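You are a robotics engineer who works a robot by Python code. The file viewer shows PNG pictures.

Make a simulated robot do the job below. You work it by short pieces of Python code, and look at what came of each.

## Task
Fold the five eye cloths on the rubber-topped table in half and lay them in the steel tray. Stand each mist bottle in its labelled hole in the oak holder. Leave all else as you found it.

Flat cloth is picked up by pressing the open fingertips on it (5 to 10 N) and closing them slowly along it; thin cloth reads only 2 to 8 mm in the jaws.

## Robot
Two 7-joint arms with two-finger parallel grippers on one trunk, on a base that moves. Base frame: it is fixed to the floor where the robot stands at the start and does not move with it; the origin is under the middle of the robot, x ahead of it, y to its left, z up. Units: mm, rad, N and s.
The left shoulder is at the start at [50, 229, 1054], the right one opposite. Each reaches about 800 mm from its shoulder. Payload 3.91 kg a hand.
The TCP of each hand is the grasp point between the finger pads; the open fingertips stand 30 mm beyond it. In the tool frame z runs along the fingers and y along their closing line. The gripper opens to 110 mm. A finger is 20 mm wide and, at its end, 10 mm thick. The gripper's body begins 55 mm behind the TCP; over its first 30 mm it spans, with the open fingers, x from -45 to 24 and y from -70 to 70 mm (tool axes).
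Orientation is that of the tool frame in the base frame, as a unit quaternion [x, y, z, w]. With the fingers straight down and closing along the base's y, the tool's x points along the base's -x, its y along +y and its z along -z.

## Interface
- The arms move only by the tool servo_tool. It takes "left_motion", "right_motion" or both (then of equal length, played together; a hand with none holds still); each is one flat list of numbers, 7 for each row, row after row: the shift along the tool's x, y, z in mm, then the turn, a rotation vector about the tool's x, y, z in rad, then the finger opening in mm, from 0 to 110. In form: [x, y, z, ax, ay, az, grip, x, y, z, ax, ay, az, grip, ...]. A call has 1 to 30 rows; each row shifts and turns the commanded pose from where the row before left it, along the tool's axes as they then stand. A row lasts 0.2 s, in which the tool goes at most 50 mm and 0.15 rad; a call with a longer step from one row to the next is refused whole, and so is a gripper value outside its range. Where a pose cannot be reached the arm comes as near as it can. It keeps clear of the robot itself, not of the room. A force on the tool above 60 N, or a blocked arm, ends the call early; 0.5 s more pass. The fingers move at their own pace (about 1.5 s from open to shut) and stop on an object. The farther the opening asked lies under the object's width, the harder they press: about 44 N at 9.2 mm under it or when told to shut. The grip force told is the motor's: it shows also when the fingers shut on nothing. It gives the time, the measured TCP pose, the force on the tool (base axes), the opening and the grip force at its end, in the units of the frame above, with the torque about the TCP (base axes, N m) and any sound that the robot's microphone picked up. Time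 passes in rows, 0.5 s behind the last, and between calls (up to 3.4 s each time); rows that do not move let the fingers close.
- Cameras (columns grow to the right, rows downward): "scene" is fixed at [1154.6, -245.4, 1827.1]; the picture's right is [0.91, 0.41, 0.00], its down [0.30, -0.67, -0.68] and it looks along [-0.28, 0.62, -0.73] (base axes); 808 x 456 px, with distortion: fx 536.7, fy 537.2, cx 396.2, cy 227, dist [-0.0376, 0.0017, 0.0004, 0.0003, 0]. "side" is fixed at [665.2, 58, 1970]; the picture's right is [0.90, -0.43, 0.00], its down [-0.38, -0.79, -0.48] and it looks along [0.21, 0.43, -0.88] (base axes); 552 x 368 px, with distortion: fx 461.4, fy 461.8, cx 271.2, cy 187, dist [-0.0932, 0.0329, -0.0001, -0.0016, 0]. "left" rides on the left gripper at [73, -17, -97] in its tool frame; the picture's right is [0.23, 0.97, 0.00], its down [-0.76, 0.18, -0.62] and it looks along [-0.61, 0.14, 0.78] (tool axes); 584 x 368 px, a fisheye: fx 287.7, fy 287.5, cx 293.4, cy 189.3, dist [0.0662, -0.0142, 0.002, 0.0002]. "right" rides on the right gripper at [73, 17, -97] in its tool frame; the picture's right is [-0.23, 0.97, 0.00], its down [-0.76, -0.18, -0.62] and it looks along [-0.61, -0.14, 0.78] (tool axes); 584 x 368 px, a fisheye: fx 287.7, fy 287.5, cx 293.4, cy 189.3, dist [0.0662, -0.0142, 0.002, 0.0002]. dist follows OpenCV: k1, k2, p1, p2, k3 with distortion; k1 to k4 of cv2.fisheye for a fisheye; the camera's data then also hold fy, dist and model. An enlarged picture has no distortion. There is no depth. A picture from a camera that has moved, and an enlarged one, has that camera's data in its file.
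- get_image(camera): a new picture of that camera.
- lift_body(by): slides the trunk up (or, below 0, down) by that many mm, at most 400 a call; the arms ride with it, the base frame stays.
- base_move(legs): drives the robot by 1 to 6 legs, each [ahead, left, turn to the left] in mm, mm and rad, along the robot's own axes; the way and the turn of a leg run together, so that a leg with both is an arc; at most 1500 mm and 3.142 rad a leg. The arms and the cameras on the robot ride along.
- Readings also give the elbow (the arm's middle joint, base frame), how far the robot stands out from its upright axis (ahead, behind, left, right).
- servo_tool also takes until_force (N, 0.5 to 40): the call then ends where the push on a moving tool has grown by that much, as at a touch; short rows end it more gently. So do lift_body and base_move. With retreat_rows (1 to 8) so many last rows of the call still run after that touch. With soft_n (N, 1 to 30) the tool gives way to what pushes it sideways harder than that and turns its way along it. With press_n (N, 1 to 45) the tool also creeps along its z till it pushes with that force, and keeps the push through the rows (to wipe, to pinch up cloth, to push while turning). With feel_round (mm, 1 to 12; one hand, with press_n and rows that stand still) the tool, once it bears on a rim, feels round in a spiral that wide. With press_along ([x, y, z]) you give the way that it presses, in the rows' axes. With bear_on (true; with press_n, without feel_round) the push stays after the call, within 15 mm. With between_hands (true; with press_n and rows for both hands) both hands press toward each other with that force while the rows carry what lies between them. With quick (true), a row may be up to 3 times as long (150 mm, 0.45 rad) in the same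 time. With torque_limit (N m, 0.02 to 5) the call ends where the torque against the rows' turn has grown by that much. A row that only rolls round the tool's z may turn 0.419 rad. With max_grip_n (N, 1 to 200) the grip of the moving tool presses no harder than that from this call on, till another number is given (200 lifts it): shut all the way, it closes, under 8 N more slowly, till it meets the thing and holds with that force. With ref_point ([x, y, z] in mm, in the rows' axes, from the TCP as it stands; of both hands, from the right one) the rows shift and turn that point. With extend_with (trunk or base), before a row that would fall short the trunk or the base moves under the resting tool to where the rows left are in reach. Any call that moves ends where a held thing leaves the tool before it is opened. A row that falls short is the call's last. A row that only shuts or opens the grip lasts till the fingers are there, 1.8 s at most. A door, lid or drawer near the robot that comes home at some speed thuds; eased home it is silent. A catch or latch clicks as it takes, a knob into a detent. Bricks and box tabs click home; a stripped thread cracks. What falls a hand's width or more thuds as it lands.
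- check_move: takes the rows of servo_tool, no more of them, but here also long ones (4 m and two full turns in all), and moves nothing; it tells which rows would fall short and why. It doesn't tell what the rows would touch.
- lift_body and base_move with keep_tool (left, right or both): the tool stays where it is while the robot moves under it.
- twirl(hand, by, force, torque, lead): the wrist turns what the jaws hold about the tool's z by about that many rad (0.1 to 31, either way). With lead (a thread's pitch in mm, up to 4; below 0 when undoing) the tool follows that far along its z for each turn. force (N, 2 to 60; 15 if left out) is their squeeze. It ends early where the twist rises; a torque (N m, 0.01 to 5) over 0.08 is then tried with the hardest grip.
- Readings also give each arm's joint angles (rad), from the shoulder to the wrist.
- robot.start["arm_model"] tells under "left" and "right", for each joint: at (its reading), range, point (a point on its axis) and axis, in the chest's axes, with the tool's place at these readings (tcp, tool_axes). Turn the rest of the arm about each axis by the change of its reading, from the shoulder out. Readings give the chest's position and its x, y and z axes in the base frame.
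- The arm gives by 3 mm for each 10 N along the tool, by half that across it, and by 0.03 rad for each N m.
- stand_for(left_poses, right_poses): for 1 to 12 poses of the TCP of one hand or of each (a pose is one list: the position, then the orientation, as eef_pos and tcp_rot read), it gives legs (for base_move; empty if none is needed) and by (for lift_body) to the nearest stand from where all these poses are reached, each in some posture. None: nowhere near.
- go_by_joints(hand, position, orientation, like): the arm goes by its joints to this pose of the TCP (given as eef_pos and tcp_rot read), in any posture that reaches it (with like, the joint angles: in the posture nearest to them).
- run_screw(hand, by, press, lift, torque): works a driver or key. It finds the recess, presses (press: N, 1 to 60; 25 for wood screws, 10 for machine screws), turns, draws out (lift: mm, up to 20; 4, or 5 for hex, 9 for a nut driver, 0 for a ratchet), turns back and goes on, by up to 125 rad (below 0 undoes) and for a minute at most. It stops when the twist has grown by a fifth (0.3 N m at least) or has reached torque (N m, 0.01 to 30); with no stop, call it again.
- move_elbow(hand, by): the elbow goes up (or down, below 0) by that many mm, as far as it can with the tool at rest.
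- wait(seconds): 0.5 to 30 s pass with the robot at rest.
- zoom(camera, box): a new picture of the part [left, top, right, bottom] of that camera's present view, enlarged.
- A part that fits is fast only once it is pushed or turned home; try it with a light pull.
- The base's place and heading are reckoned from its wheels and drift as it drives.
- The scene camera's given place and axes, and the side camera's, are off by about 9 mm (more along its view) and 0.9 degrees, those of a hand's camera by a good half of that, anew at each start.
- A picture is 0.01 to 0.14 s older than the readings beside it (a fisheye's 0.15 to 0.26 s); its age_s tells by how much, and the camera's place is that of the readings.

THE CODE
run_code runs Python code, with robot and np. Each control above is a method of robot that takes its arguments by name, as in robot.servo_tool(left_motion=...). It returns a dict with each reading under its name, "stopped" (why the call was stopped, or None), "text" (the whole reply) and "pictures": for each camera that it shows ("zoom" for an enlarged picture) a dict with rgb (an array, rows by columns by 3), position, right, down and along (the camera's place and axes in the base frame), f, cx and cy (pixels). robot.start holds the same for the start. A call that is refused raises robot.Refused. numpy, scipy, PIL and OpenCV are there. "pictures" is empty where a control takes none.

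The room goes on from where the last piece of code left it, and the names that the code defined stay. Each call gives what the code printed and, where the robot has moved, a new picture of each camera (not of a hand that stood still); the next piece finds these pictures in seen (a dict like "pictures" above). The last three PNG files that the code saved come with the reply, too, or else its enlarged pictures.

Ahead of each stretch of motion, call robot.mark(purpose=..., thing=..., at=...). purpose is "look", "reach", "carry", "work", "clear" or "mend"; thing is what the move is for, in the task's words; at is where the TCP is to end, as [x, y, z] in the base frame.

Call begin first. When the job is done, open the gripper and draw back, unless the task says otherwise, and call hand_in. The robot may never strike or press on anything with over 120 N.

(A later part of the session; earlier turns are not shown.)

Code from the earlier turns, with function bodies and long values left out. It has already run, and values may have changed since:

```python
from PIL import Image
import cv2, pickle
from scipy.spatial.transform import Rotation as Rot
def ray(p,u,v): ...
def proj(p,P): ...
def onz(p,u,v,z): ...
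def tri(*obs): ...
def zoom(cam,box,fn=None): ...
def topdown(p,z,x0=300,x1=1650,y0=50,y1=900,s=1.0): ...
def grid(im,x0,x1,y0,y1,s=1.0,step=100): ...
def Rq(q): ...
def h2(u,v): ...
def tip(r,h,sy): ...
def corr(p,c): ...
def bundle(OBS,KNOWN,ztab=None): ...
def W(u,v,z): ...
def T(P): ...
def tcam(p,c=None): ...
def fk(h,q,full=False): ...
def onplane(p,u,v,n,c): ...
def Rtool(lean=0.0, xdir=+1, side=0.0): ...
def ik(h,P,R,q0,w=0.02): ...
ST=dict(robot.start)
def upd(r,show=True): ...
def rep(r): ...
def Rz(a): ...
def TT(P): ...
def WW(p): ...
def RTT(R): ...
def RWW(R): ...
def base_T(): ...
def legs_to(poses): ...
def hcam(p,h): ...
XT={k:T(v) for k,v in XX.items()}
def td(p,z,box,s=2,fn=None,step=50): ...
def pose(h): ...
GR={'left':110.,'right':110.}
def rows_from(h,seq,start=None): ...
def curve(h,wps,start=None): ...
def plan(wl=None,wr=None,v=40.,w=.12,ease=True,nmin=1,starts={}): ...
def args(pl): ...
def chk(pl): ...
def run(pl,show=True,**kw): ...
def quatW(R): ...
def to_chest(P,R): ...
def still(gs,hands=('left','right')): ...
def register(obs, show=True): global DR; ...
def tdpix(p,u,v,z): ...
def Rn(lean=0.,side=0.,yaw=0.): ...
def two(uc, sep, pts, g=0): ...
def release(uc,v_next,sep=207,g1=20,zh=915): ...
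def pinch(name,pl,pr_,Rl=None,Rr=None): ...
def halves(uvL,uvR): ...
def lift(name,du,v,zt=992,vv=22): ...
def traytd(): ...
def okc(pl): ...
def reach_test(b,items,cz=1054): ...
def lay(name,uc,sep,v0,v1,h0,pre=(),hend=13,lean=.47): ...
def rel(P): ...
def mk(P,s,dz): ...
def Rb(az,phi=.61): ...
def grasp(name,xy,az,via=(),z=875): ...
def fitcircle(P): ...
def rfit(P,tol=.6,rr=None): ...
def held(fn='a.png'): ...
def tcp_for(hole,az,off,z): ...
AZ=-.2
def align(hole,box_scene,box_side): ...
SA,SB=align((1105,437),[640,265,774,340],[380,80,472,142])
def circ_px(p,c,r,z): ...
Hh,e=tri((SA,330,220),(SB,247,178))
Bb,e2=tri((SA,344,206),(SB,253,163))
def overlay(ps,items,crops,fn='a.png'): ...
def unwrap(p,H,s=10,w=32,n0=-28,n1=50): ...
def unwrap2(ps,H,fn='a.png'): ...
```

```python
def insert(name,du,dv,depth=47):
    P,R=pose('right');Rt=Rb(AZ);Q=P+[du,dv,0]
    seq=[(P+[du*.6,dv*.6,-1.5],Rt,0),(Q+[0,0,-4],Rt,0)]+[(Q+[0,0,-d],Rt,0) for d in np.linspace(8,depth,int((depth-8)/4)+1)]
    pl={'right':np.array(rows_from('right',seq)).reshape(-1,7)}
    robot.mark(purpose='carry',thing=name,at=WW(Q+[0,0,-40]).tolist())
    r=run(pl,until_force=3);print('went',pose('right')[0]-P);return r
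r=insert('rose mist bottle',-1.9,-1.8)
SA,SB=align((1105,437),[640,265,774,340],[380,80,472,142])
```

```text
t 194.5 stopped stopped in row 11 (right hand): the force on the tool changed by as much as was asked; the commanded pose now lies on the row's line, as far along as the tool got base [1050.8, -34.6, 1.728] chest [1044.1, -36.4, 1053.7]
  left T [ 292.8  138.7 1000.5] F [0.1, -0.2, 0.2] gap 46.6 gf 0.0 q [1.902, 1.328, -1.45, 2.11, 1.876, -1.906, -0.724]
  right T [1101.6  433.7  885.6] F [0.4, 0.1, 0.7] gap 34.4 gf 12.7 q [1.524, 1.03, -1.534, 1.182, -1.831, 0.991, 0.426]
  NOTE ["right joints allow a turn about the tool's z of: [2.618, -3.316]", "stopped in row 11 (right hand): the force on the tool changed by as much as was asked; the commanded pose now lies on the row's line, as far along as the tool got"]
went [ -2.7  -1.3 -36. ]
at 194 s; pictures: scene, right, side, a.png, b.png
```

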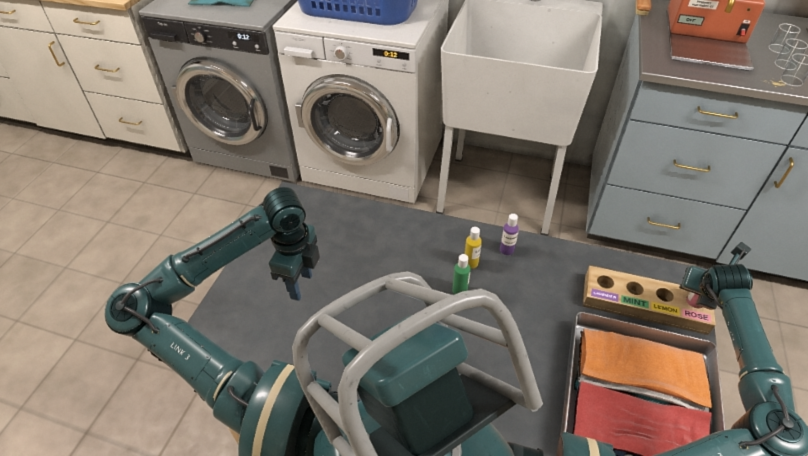

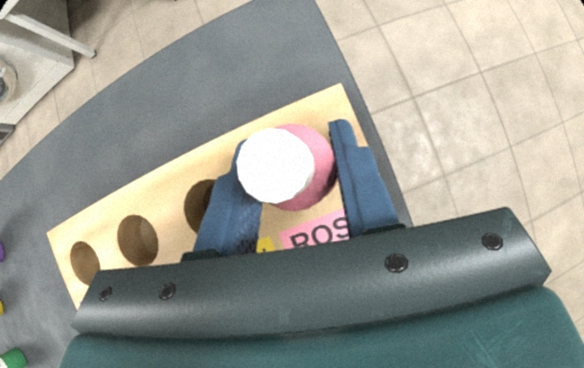

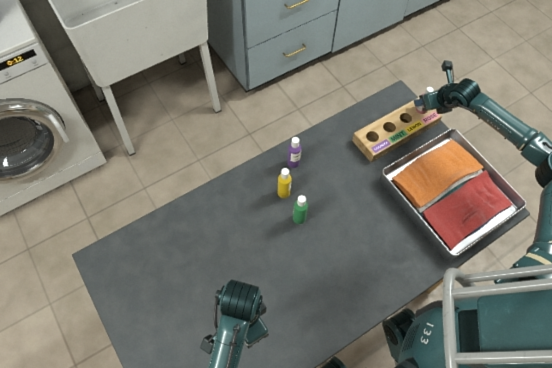

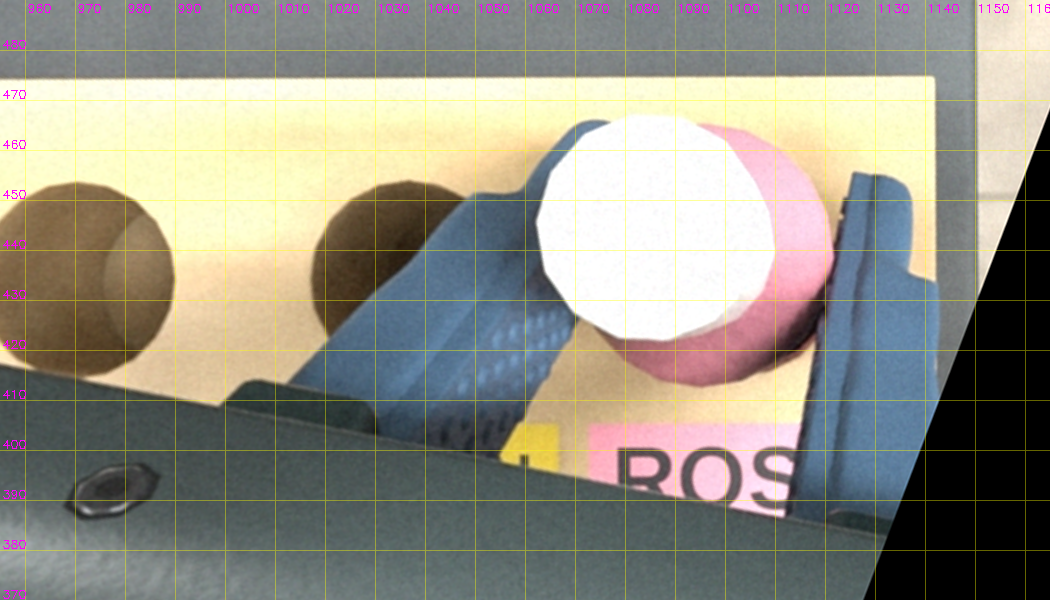

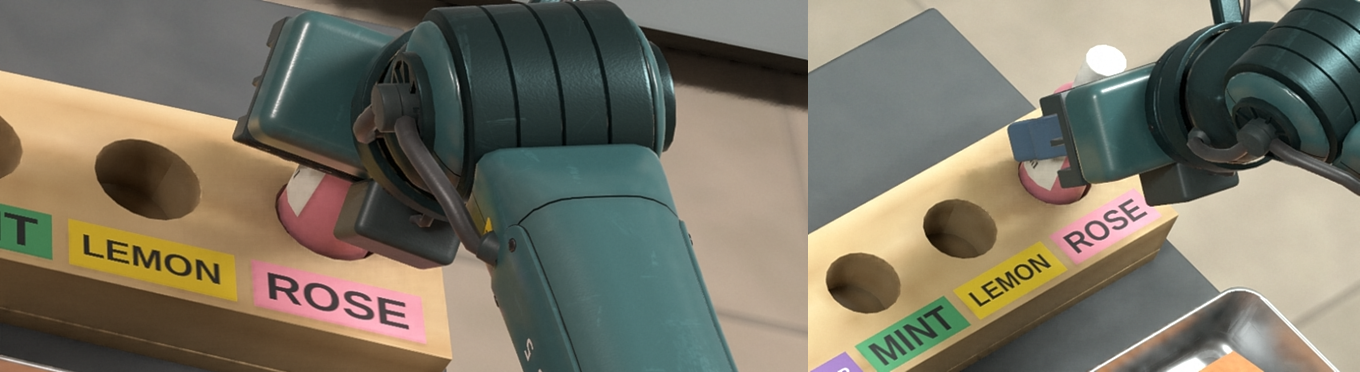

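```python
def leave(name,nxt,xy,az):
    P,R=pose('right');GR['right']=52
    G=np.r_[xy,875]-105*Rb(az)[:,2]
    pl=plan(wr=[(P-45*R[:,2],R,54),(P-95*R[:,2]+[-15,0,5],R,58),(G+[25,0,12],Rb(az),62),(G,Rb(az),62)],v=36)
    pl={'right':np.vstack([[0,0,0,0,0,0,52],pl['right']])}
    if not okc(pl): return None
    robot.mark(purpose='clear',thing=name,at=WW(G).tolist())
    return run(pl)
r=leave('rose mist bottle','mint',(585,346),.45)
def capfind(xy,fn='a.png',H=913):
    p=hcam(robot.get_image(camera='right')['pictures']['right'],'right');u,v=proj(p,np.r_[xy,880])[0]
    z=hcam(zoom('right',[int(max(0,u-70)),int(max(0,v-65)),int(u+70),int(v+75)]),'right')
    box=(xy[0]-35,xy[0]+35,xy[1]-35,xy[1]+35);s=7
    im=topdown(z,H,*box,s=s);m=(im.min(2)>215).astype(np.uint8);m=cv2.morphologyEx(m,cv2.MORPH_OPEN,np.ones((5,5),np.uint8))
    cs=max(cv2.findContours(m,cv2.RETR_EXTERNAL,cv2.CHAIN_APPROX_NONE)[0],key=cv2.contourArea)[:,0]
    pts=np.c_[box[0]+cs[:,0]/s,box[3]-cs[:,1]/s];c,r,fr=rfit(pts,.4,(9.6,11))
    im=grid(im,*box,s=s,step=10);cv2.circle(im,(int((c[0]-box[0])*s),int((box[3]-c[1])*s)),int(r*s),(255,0,0),1)
    Image.fromarray(np.hstack([im,grid(topdown(z,799,*box,s=s),*box,s=s,step=10)])).save(fn);print('cap',c,r,fr,'cam',z['position']);return c
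cM=capfind((585,346))
a=zoom('side',[340,70,460,170],'b.png')
```

```text
CHECK every row is in reach
t 199.0 stopped None base [1050.9, -34.6, 1.728] chest [1044.3, -36.4, 1053.9]
  left T [ 293.1  138.7 1000.7] F [-0.3, -0.5, 0.0] gap 46.6 gf 0.0 q [1.902, 1.328, -1.45, 2.11, 1.876, -1.906, -0.724]
  right T [613.2 289.4 960.4] F [0.1, -0.4, 0.6] gap 61.5 gf 0.0 q [1.682, 0.408, -1.494, 1.862, -1.96, 1.337, 1.059]
  NOTE ["right joints allow a turn about the tool's z of: [2.618, -4.189]"]
cap [583.2 345.9] 10.43 0.67 cam [ 628.3  297.6 1077.8]
at 199 s; pictures: scene, right, side, a.png, b.png
```

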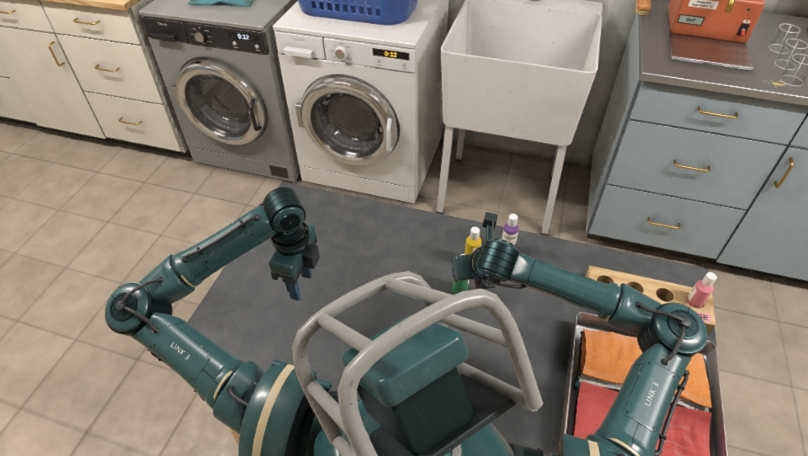

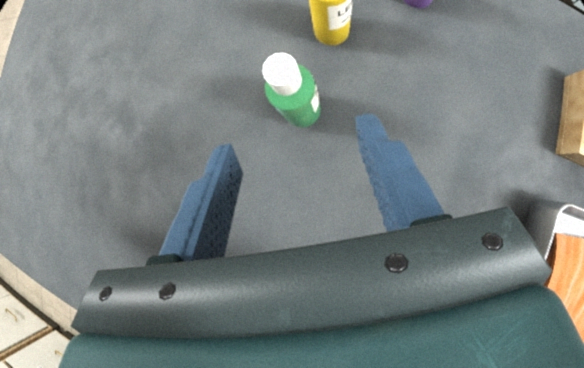

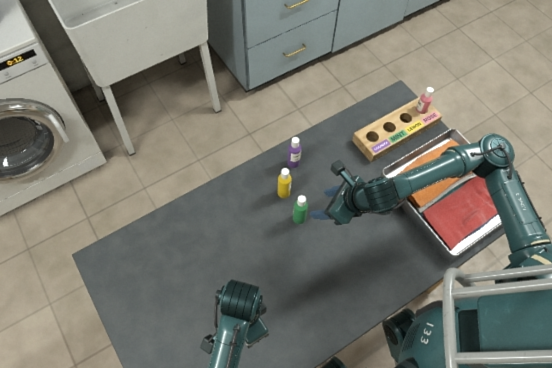

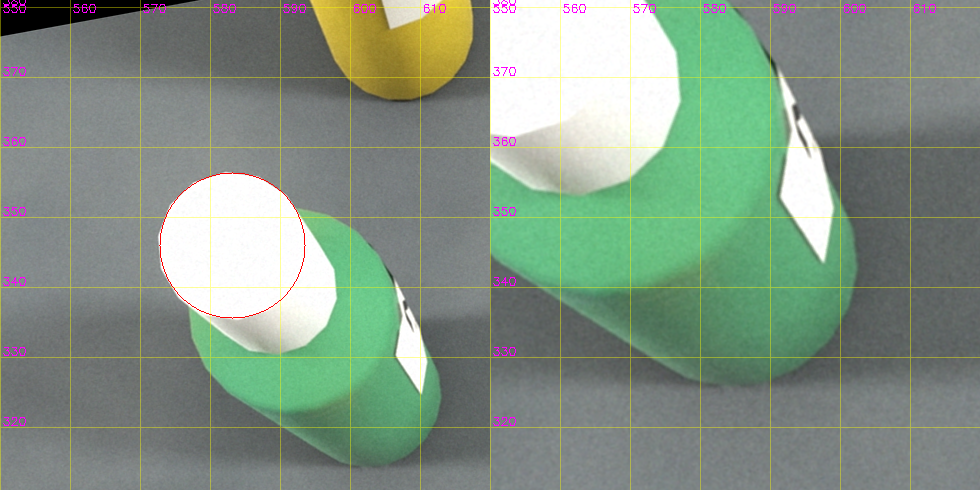

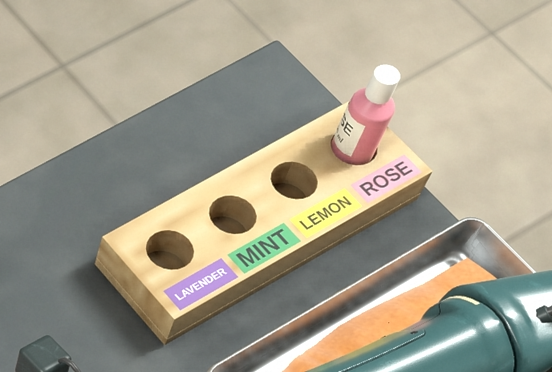

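```python
r=grasp('mint mist bottle',(583.7,345.3),.45)
CAPH=913-875
def held_off():
    cT=held('c.png');P,R=pose('right');w=R@cT;d=R[:2,2]/np.linalg.norm(R[:2,2]);l=np.array([d[1],-d[0]]);o=(float(w[:2]@d),float(w[:2]@l));print('off',o);return o
def carry(name,hole,az,OFF,mid):
    P,R=pose('right');G=tcp_for(hole,az,OFF,922)
    pl=plan(wr=[(P+[3,0,45],R,0)]+mid(P,G)+[(G,Rb(az),0)],v=30)
    if not okc(pl): return None
    robot.mark(purpose='carry',thing=name,at=WW([G[0],G[1],885]).tolist())
    return run(pl)
if 32<ST['right_finger_gap']<37:
    OFF=held_off();AZ=-.1
    if abs(OFF[0])<7 and abs(OFF[1])<3:
        r=carry('mint mist bottle',(972,436),AZ,OFF,lambda P,G:[(P+[50,3,75],Rb(.38),0),(G+[-70,-12,28],Rb(-.03),0),(G+[-6,-1,12],Rb(AZ),0)])
        SA,SB=align((972,437),[570,255,704,330],[345,95,437,157])
        LAT=unwrap2((SA,SB),XT['hole_mint'],'b.png')
```

```text
CHECK every row is in reach
t 200.7 stopped None base [1050.9, -34.6, 1.728] chest [1044.4, -36.3, 1054.8]
  left T [ 292.9  138.6 1000.6] F [-0.2, -0.1, 0.1] gap 46.6 gf 0.0 q [1.901, 1.33, -1.45, 2.112, 1.874, -1.902, -0.726]
  right T [582.5 345.7 875.6] F [0.4, -0.3, 0.3] gap 61.5 gf 0.1 q [1.541, 0.274, -1.607, 1.59, -2.1, 1.154, 0.979]
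  NOTE ["right joints allow a turn about the tool's z of: [2.618, -4.189]"]
t 203.2 stopped None base [1050.9, -34.6, 1.728] chest [1044.4, -36.3, 1054.8]
  left T [ 292.9  138.7 1000.6] F [-0.3, 0.0, 0.1] gap 46.6 gf 0.1 q [1.901, 1.33, -1.45, 2.112, 1.874, -1.902, -0.726]
  right T [583.4 345.9 875.6] F [0.1, -0.3, 0.4] gap 34.6 gf 13.4 q [1.541, 0.276, -1.606, 1.592, -2.101, 1.154, 0.977]
  NOTE ["right joints allow a turn about the tool's z of: [2.618, -4.189]"]
cap rel TCP [-0.1  0.9] r 10.16 0.99 in tool [ 22.4   0.5 -30.7]
off (0.8273092037815936, 0.2659604549706303)
CHECK every row is in reach
t 207.0 stopped None base [1050.9, -34.6, 1.728] chest [1044.4, -36.1, 1052.9]
  left T [ 293.   138.7 1000.5] F [-0.1, 0.3, 0.4] gap 46.6 gf 0.0 q [1.904, 1.328, -1.449, 2.108, 1.878, -1.908, -0.724]
  right T [972.2 433.9 920.9] F [0.5, -0.1, -0.8] gap 34.4 gf 13.0 q [1.607, 0.93, -1.55, 1.424, -1.922, 1.124, 0.675]
  NOTE ["right joints allow a turn about the tool's z of: [2.443, -3.665]"]
[([0.947, -0.321], np.float64(0.911)), ([0.555, -0.832], np.float64(0.796))]
at 207 s; pictures: scene, right, side, c.png, a.png, b.png
```

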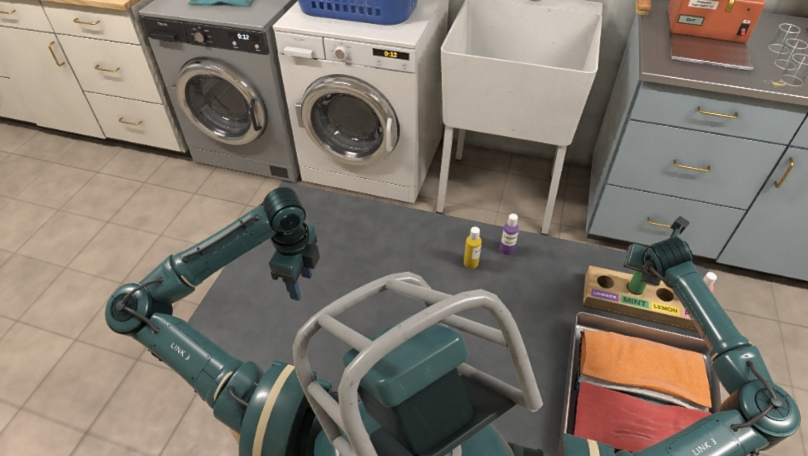

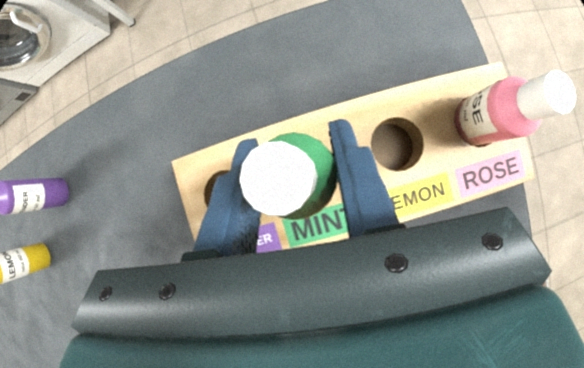

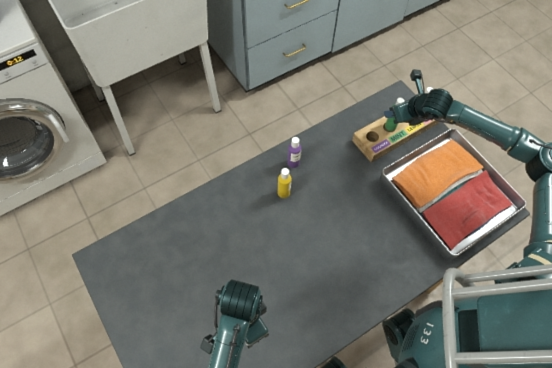

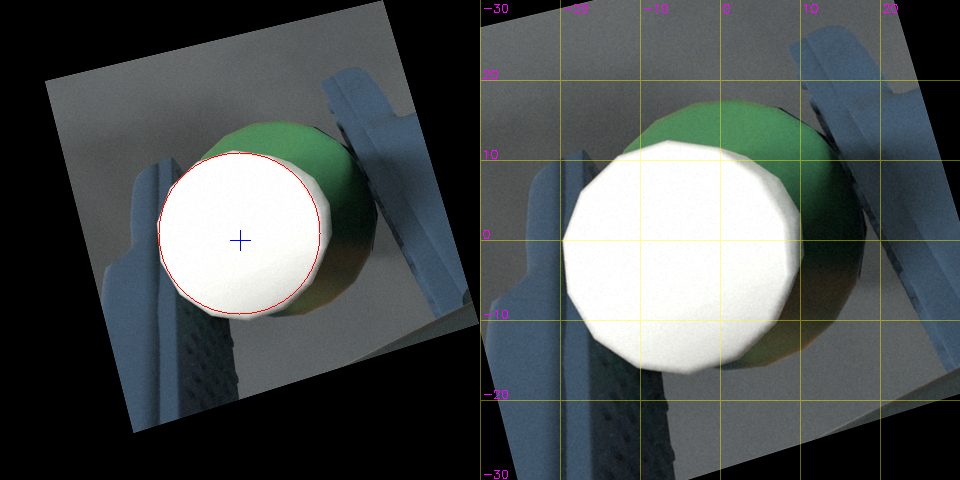

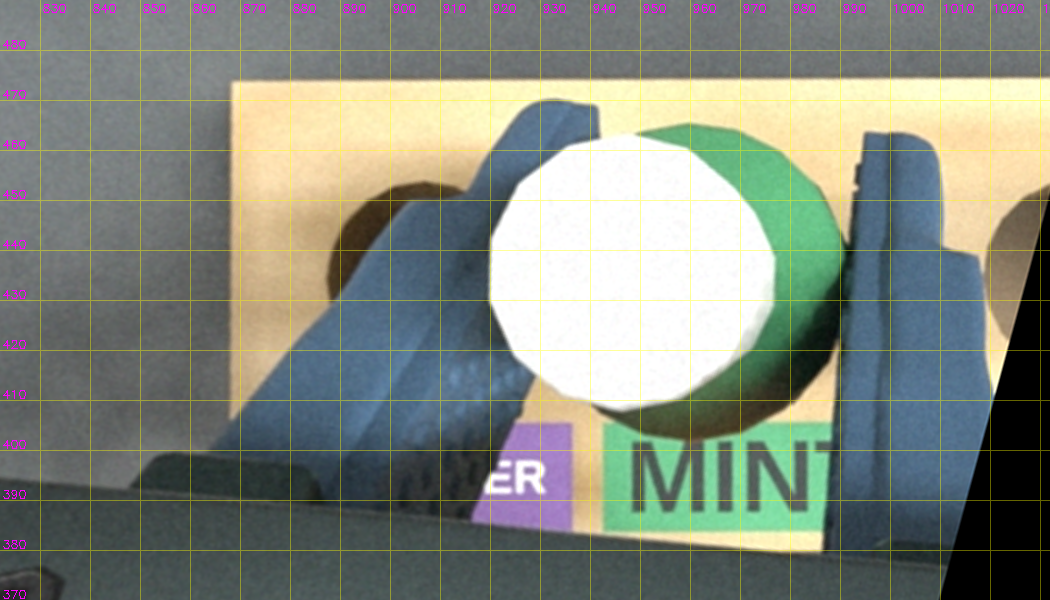

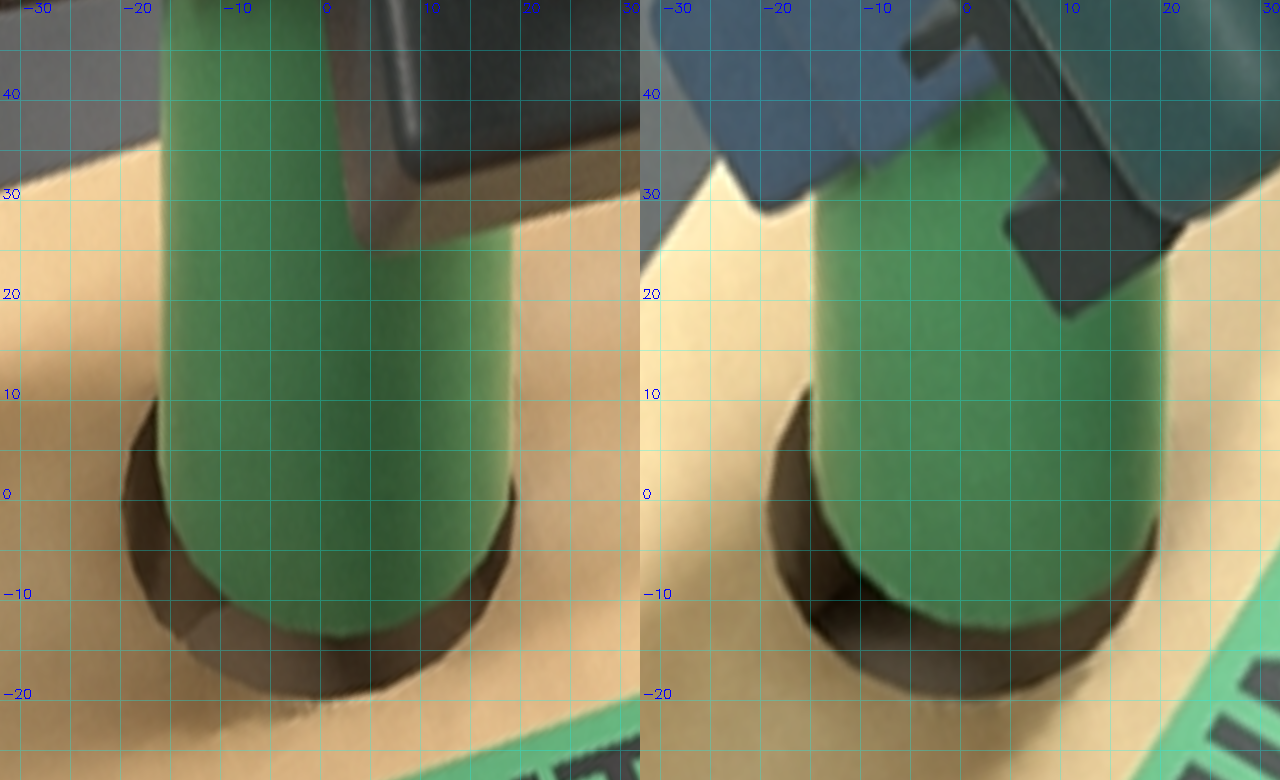

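```python
r=insert('mint mist bottle',-1.0,2.2,depth=43)
a=zoom('side',[345,85,445,165],'b.png')
```

```text
t 209.7 stopped stopped in row 11 (right hand): the force on the tool changed by as much as was asked; the commanded pose now lies on the row's line, as far along as the tool got base [1050.9, -34.6, 1.728] chest [1044.3, -36.2, 1052.9]
  left T [ 292.9  138.6 1000.5] F [-0.1, 0.0, 0.2] gap 46.6 gf 0.1 q [1.904, 1.328, -1.449, 2.108, 1.878, -1.908, -0.724]
  right T [971.  436.3 885.4] F [0.7, 0.1, 0.1] gap 34.4 gf 12.4 q [1.539, 0.92, -1.562, 1.414, -1.965, 1.058, 0.703]
  NOTE ["right joints allow a turn about the tool's z of: [2.443, -3.665]", "stopped in row 11 (right hand): the force on the tool changed by as much as was asked; the commanded pose now lies on the row's line, as far along as the tool got"]
went [ -1.3   2.4 -35.5]
at 210 s; pictures: scene, right, side, b.png
```

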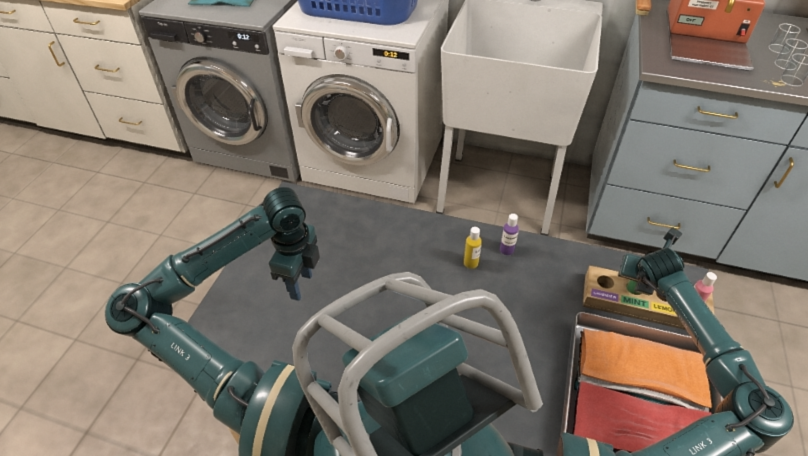

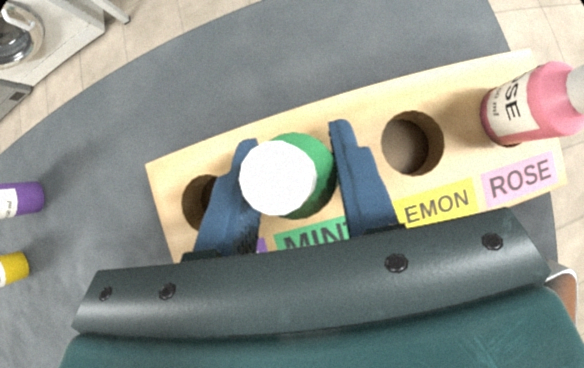

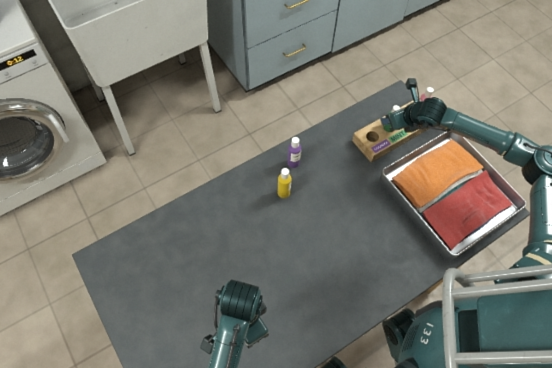

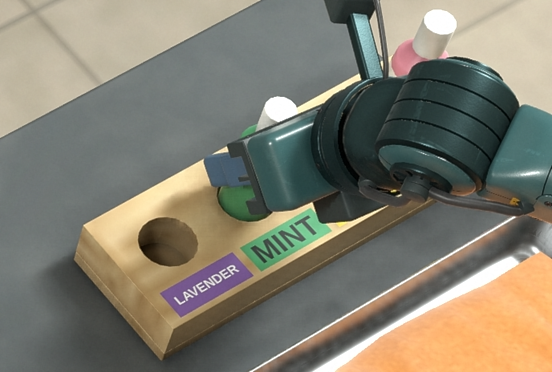

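```python
r=leave('mint mist bottle','lemon',(592.5,435.5),.42)
cL=capfind((592.5,435.5))
a=zoom('side',[340,70,460,170],'b.png')
```

```text
CHECK every row is in reach
t 213.4 stopped None base [1050.9, -34.6, 1.728] chest [1044.3, -36.2, 1053.3]
  left T [ 293.   138.7 1000.7] F [-0.1, -0.1, 0.2] gap 46.6 gf 0.0 q [1.904, 1.328, -1.449, 2.108, 1.876, -1.906, -0.724]
  right T [617.3 379.9 959.8] F [0.5, -0.1, 0.0] gap 62.6 gf 0.0 q [1.674, 0.318, -1.511, 1.489, -1.911, 1.243, 0.812]
  NOTE ["right joints allow a turn about the tool's z of: [2.793, -3.84]"]
cap [592.1 436.8] 10.43 0.69 cam [ 631.4  387.9 1077.4]
at 213 s; pictures: scene, right, side, a.png, b.png
```

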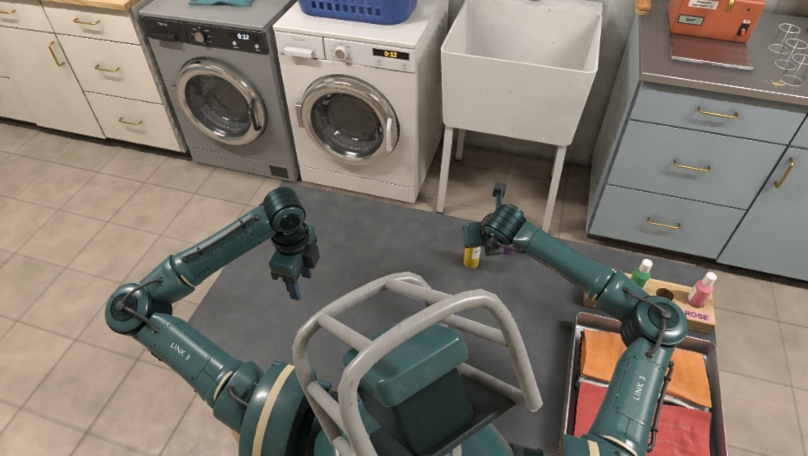

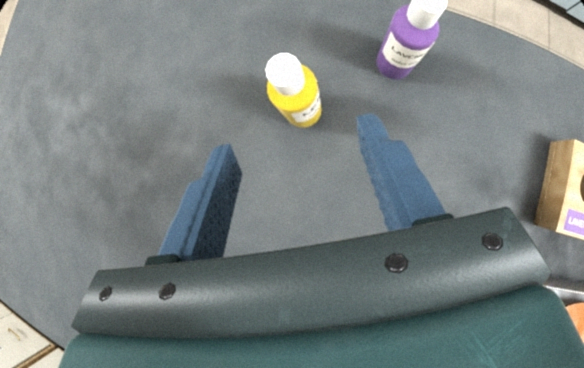

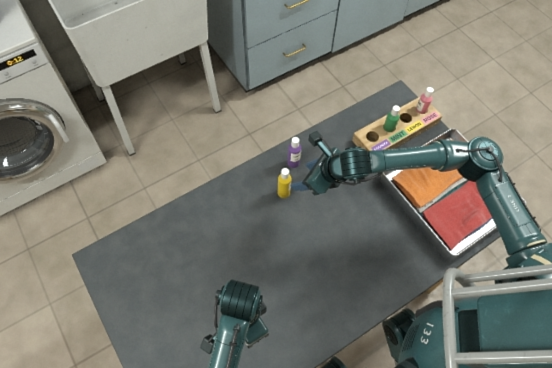

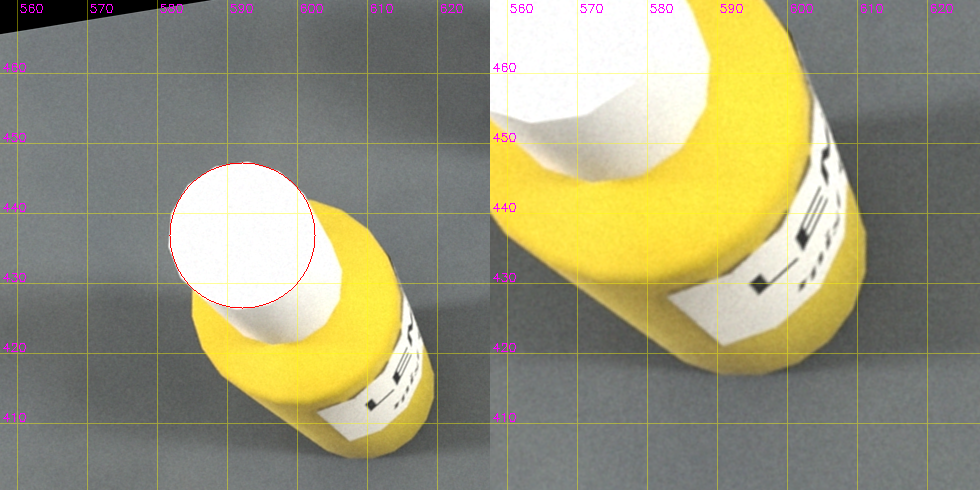

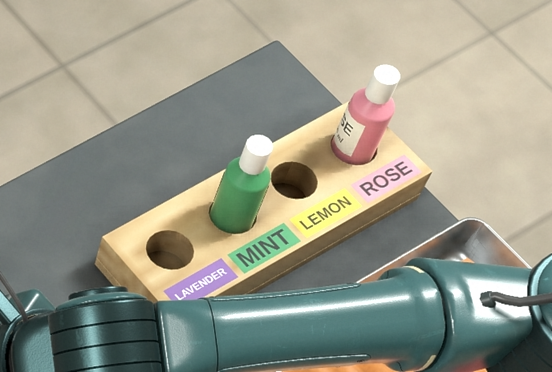

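```python
r=grasp('lemon mist bottle',(592.6,436.6),.42)
if 32<ST['right_finger_gap']<37:
    OFF=held_off();AZ=-.1
    if abs(OFF[0])<7 and abs(OFF[1])<3:
        r=carry('lemon mist bottle',(1037.6,436.7),AZ,OFF,lambda P,G:[(P+[50,-25,72],Rb(.36),0),(np.array([900,368,952]),Rb(.03),0),(np.array([1005,366,950]),Rb(AZ),0),(G+[-1,-45,24],Rb(AZ),0),(G+[0,-5,12],Rb(AZ),0)])
        SA,SB=align((1038,437),[600,260,734,335],[360,88,452,150])
        LAT=unwrap2((SA,SB),XT['hole_lemon'],'b.png')
```

```text
CHECK every row is in reach
t 215.1 stopped None base [1050.9, -34.6, 1.728] chest [1044.3, -36.2, 1053.3]
  left T [ 293.   138.7 1000.6] F [0.0, -0.3, 0.2] gap 46.6 gf 0.1 q [1.904, 1.328, -1.449, 2.108, 1.876, -1.906, -0.724]
  right T [592.3 436.6 874.7] F [0.4, -0.2, 0.0] gap 62.6 gf 0.0 q [1.522, 0.155, -1.567, 1.155, -1.986, 1.049, 0.688]
  NOTE ["right joints allow a turn about the tool's z of: [2.793, -3.665]"]
t 217.5 stopped None base [1050.9, -34.6, 1.728] chest [1044.2, -36.2, 1053.3]
  left T [ 292.9  138.7 1000.6] F [0.1, -0.2, 0.1] gap 46.6 gf 0.1 q [1.902, 1.328, -1.449, 2.108, 1.876, -1.906, -0.724]
  right T [592.  436.4 874.7] F [0.1, -0.3, -0.1] gap 34.9 gf 12.1 q [1.522, 0.155, -1.567, 1.157, -1.986, 1.049, 0.688]
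  NOTE ["right joints allow a turn about the tool's z of: [2.793, -3.665]"]
cap rel TCP [0.  0.8] r 10.31 0.99 in tool [ 22.4   0.3 -30.7]
off (0.7193967078708066, 0.3528443601877383)
CHECK every row is in reach
t 222.0 stopped None base [1050.9, -34.6, 1.728] chest [1044.2, -36.1, 1054.3]
  left T [ 292.8  138.9 1000.6] F [0.0, -0.2, 0.5] gap 46.6 gf 0.1 q [1.901, 1.33, -1.45, 2.11, 1.874, -1.904, -0.724]
  right T [1037.5  436.9  921.2] F [0.4, -0.2, -0.5] gap 34.6 gf 12.0 q [1.583, 0.993, -1.517, 1.299, -1.84, 1.08, 0.466]
  NOTE ["right joints allow a turn about the tool's z of: [2.618, -3.491]"]
[([0.923, -0.384], np.float64(0.934)), ([0.523, -0.852], np.float64(0.845))]
at 222 s; pictures: scene, right, side, c.png, a.png, b.png
```

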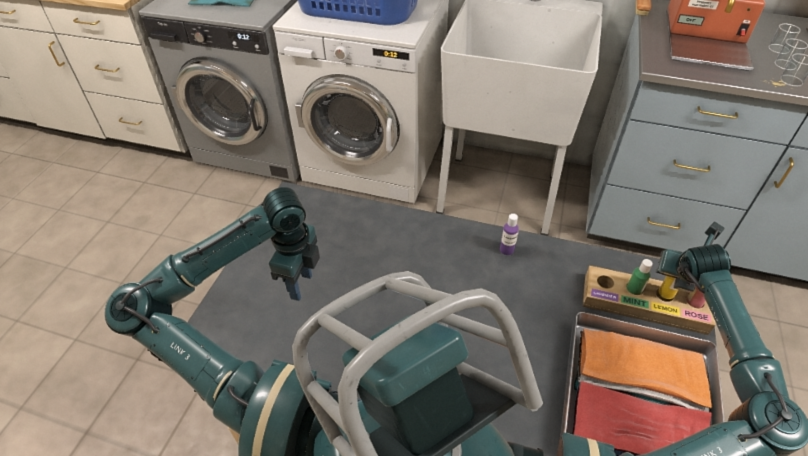

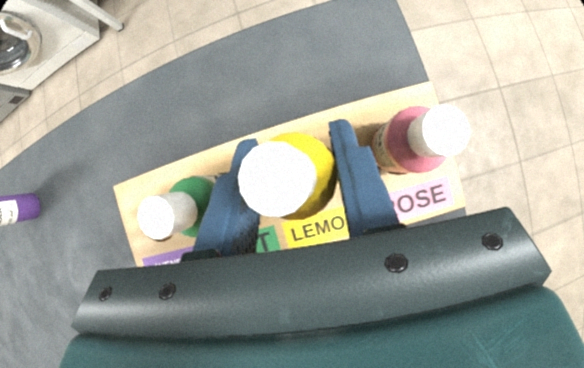

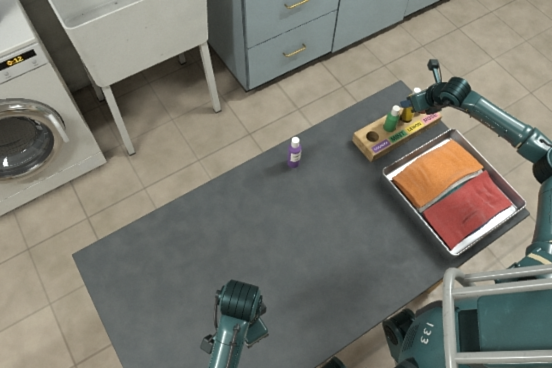

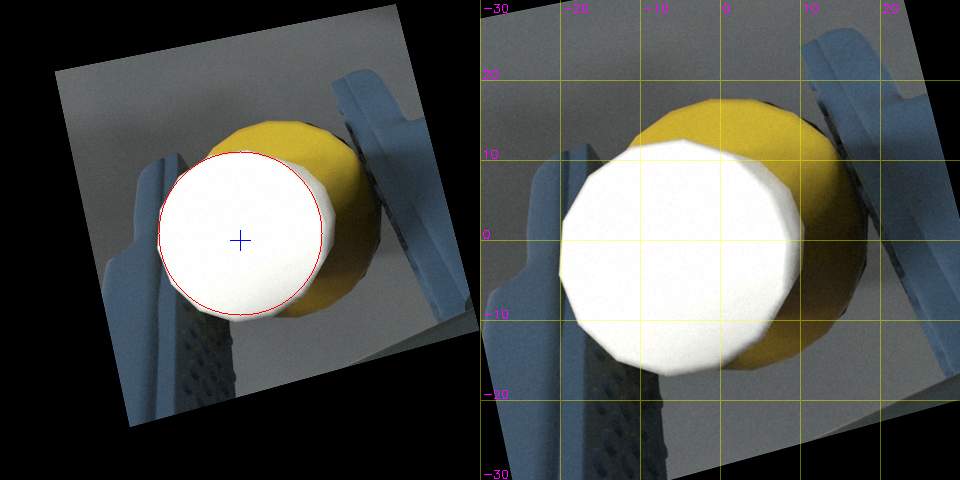

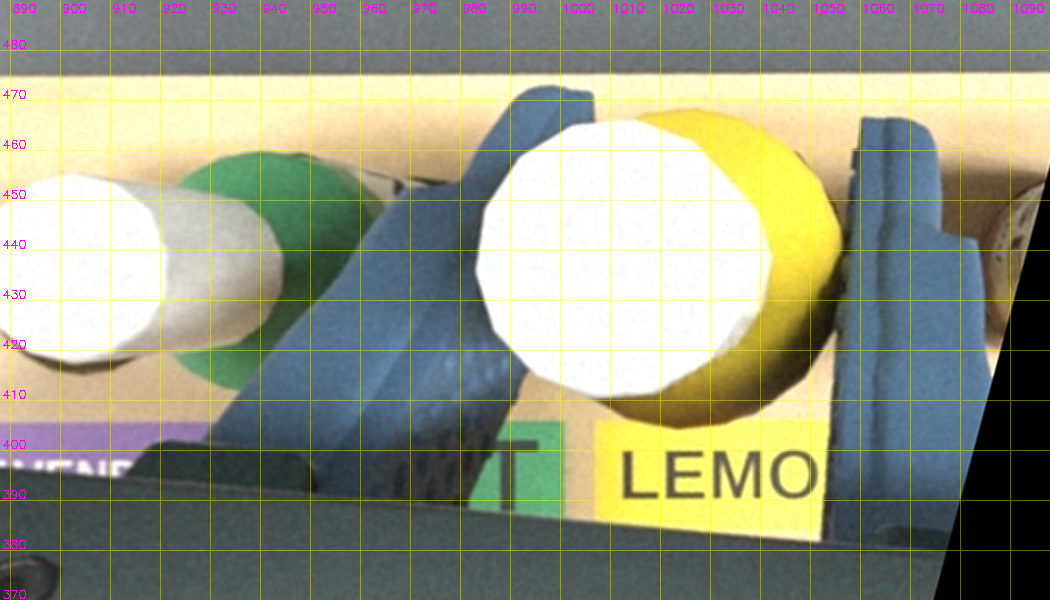

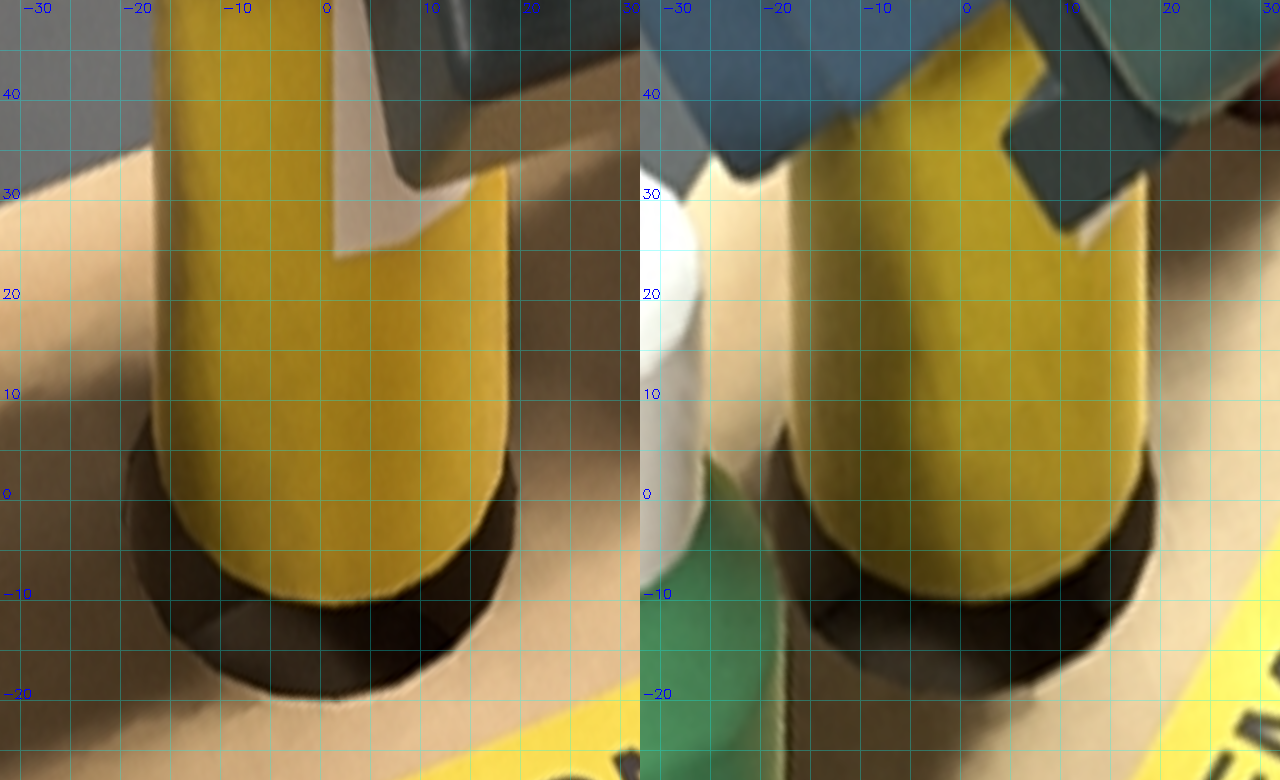

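```python
r=insert('lemon mist bottle',-1.0,.1,depth=43)
if pose('right')[0][2]<888 and r['stopped']:
    r=leave('lemon mist bottle','lav',(671.5,504),.27)
    cV=capfind((671.5,504))
a=zoom('side',[340,70,460,170],'b.png')
```

```text
t 224.7 stopped stopped in row 11 (right hand): the force on the tool changed by as much as was asked; the commanded pose now lies on the row's line, as far along as the tool got base [1050.9, -34.6, 1.728] chest [1044.4, -36.3, 1054.4]
  left T [ 292.9  138.6 1000.5] F [-0.4, 0.1, 0.3] gap 46.6 gf 0.0 q [1.901, 1.33, -1.45, 2.11, 1.874, -1.904, -0.724]
  right T [1036.5  437.1  884.5] F [0.8, -0.2, 0.2] gap 34.9 gf 11.7 q [1.513, 0.991, -1.527, 1.302, -1.873, 1.005, 0.494]
  NOTE ["right joints allow a turn about the tool's z of: [2.443, -3.491]", "stopped in row 11 (right hand): the force on the tool changed by as much as was asked; the commanded pose now lies on the row's line, as far along as the tool got"]
went [ -1.    0.2 -36.7]
CHECK every row is in reach
t 228.4 stopped None base [1050.9, -34.6, 1.728] chest [1044.3, -36.3, 1054.0]
  left T [ 292.9  138.7 1000.5] F [0.1, 0.3, 0.3] gap 46.6 gf 0.0 q [1.902, 1.328, -1.45, 2.11, 1.874, -1.904, -0.724]
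  right T [686.4 447.2 960.9] F [0.4, -0.4, 0.1] gap 60.3 gf 0.0 q [1.66, 0.356, -1.508, 1.271, -1.902, 1.208, 0.707]
  NOTE ["right joints allow a turn about the tool's z of: [2.793, -3.665]"]
cap [668.4 504.5] 10.4 0.68 cam [ 702.4  452.3 1078.3]
at 228 s; pictures: scene, right, side, a.png, b.png
```

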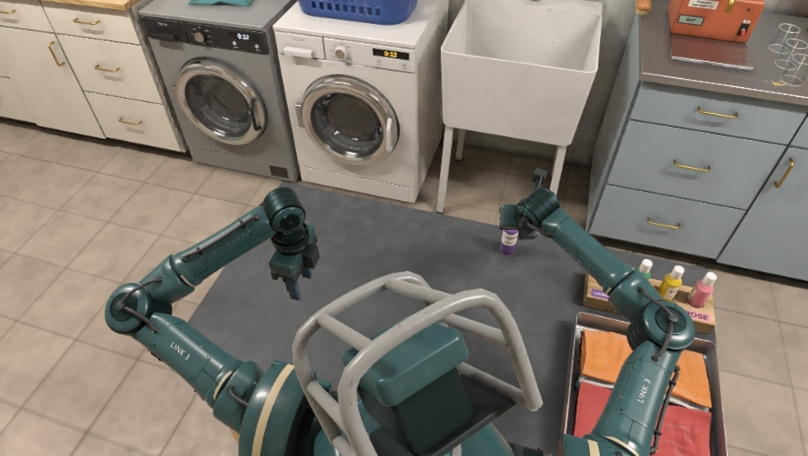

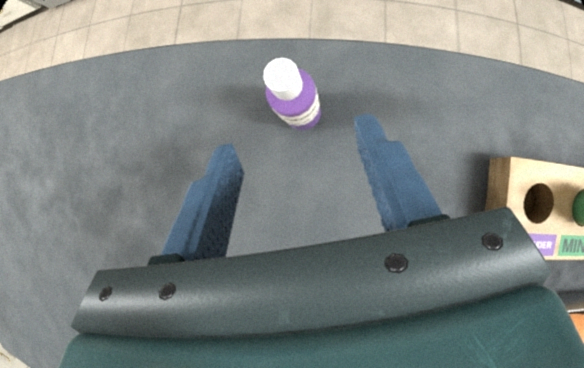

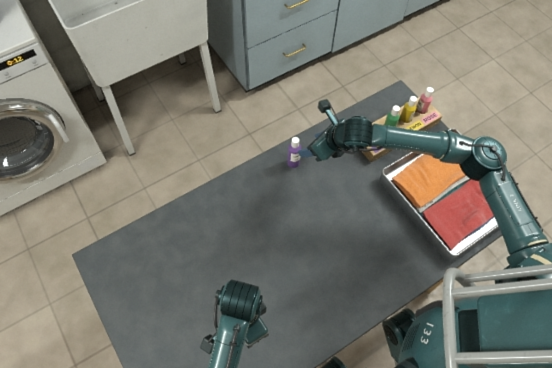

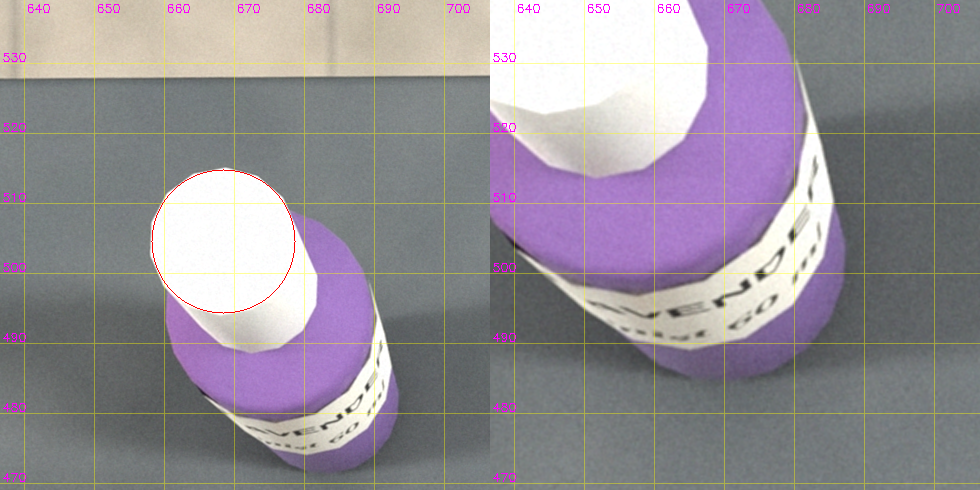

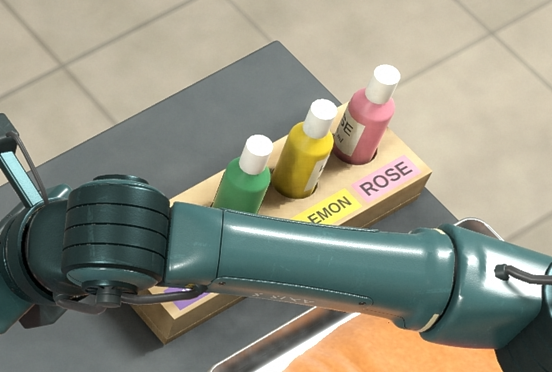

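```python
r=grasp('lavender mist bottle',(669,504.3),.27)
if 32<ST['right_finger_gap']<37:
    OFF=held_off();AZ=-.05
    if abs(OFF[0])<7 and abs(OFF[1])<3:
        r=carry('lavender mist bottle',(905.2,437.4),AZ,OFF,lambda P,G:[(P+[45,-15,72],Rb(.21),0),(G+[-60,12,27],Rb(.02),0),(G+[-6,1,12],Rb(AZ),0)])
        SA,SB=align((930,437),[540,250,674,325],[330,103,422,165])
        LAT=unwrap2((SA,SB),XT['hole_lav'],'b.png')
```

```text
CHECK every row is in reach
t 229.9 stopped None base [1050.9, -34.6, 1.728] chest [1044.4, -36.3, 1054.0]
  left T [ 293.   138.7 1000.6] F [0.2, 0.3, 0.3] gap 46.6 gf 0.0 q [1.902, 1.328, -1.45, 2.11, 1.874, -1.904, -0.724]
  right T [669.6 504.3 874.7] F [0.2, -0.2, 0.1] gap 60.3 gf 0.1 q [1.513, 0.154, -1.534, 0.862, -1.925, 1.012, 0.532]
  NOTE ["right joints allow a turn about the tool's z of: [2.618, -3.491]"]
t 232.5 stopped None base [1050.9, -34.6, 1.728] chest [1044.3, -36.3, 1054.0]
  left T [ 292.9  138.7 1000.6] F [0.5, 0.3, 0.3] gap 46.6 gf 0.1 q [1.902, 1.328, -1.45, 2.11, 1.874, -1.904, -0.724]
  right T [669.6 504.2 874.7] F [0.2, -0.4, 0.0] gap 34.6 gf 12.6 q [1.513, 0.155, -1.536, 0.862, -1.927, 1.012, 0.532]
  NOTE ["right joints allow a turn about the tool's z of: [2.618, -3.491]"]
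cap rel TCP [0.4 0.8] r 10.46 0.9 in tool [ 22.2   0.5 -30.8]
off (0.6547835211373483, 0.5484070897151379)
CHECK every row is in reach
t 235.4 stopped None base [1050.9, -34.6, 1.728] chest [1044.3, -36.3, 1055.6]
  left T [ 293.   138.9 1000.9] F [0.1, 0.1, 0.1] gap 46.6 gf 0.0 q [1.899, 1.33, -1.452, 2.112, 1.873, -1.901, -0.726]
  right T [904.8 436.5 921.6] F [0.5, 0.1, -0.8] gap 34.6 gf 12.2 q [1.585, 0.824, -1.525, 1.47, -1.983, 1.164, 0.773]
  NOTE ["right joints allow a turn about the tool's z of: [2.269, -3.84]"]
[([0.967, -0.254], np.float64(0.891)), ([0.591, -0.807], np.float64(0.747))]
at 235 s; pictures: scene, right, side, c.png, a.png, b.png
```

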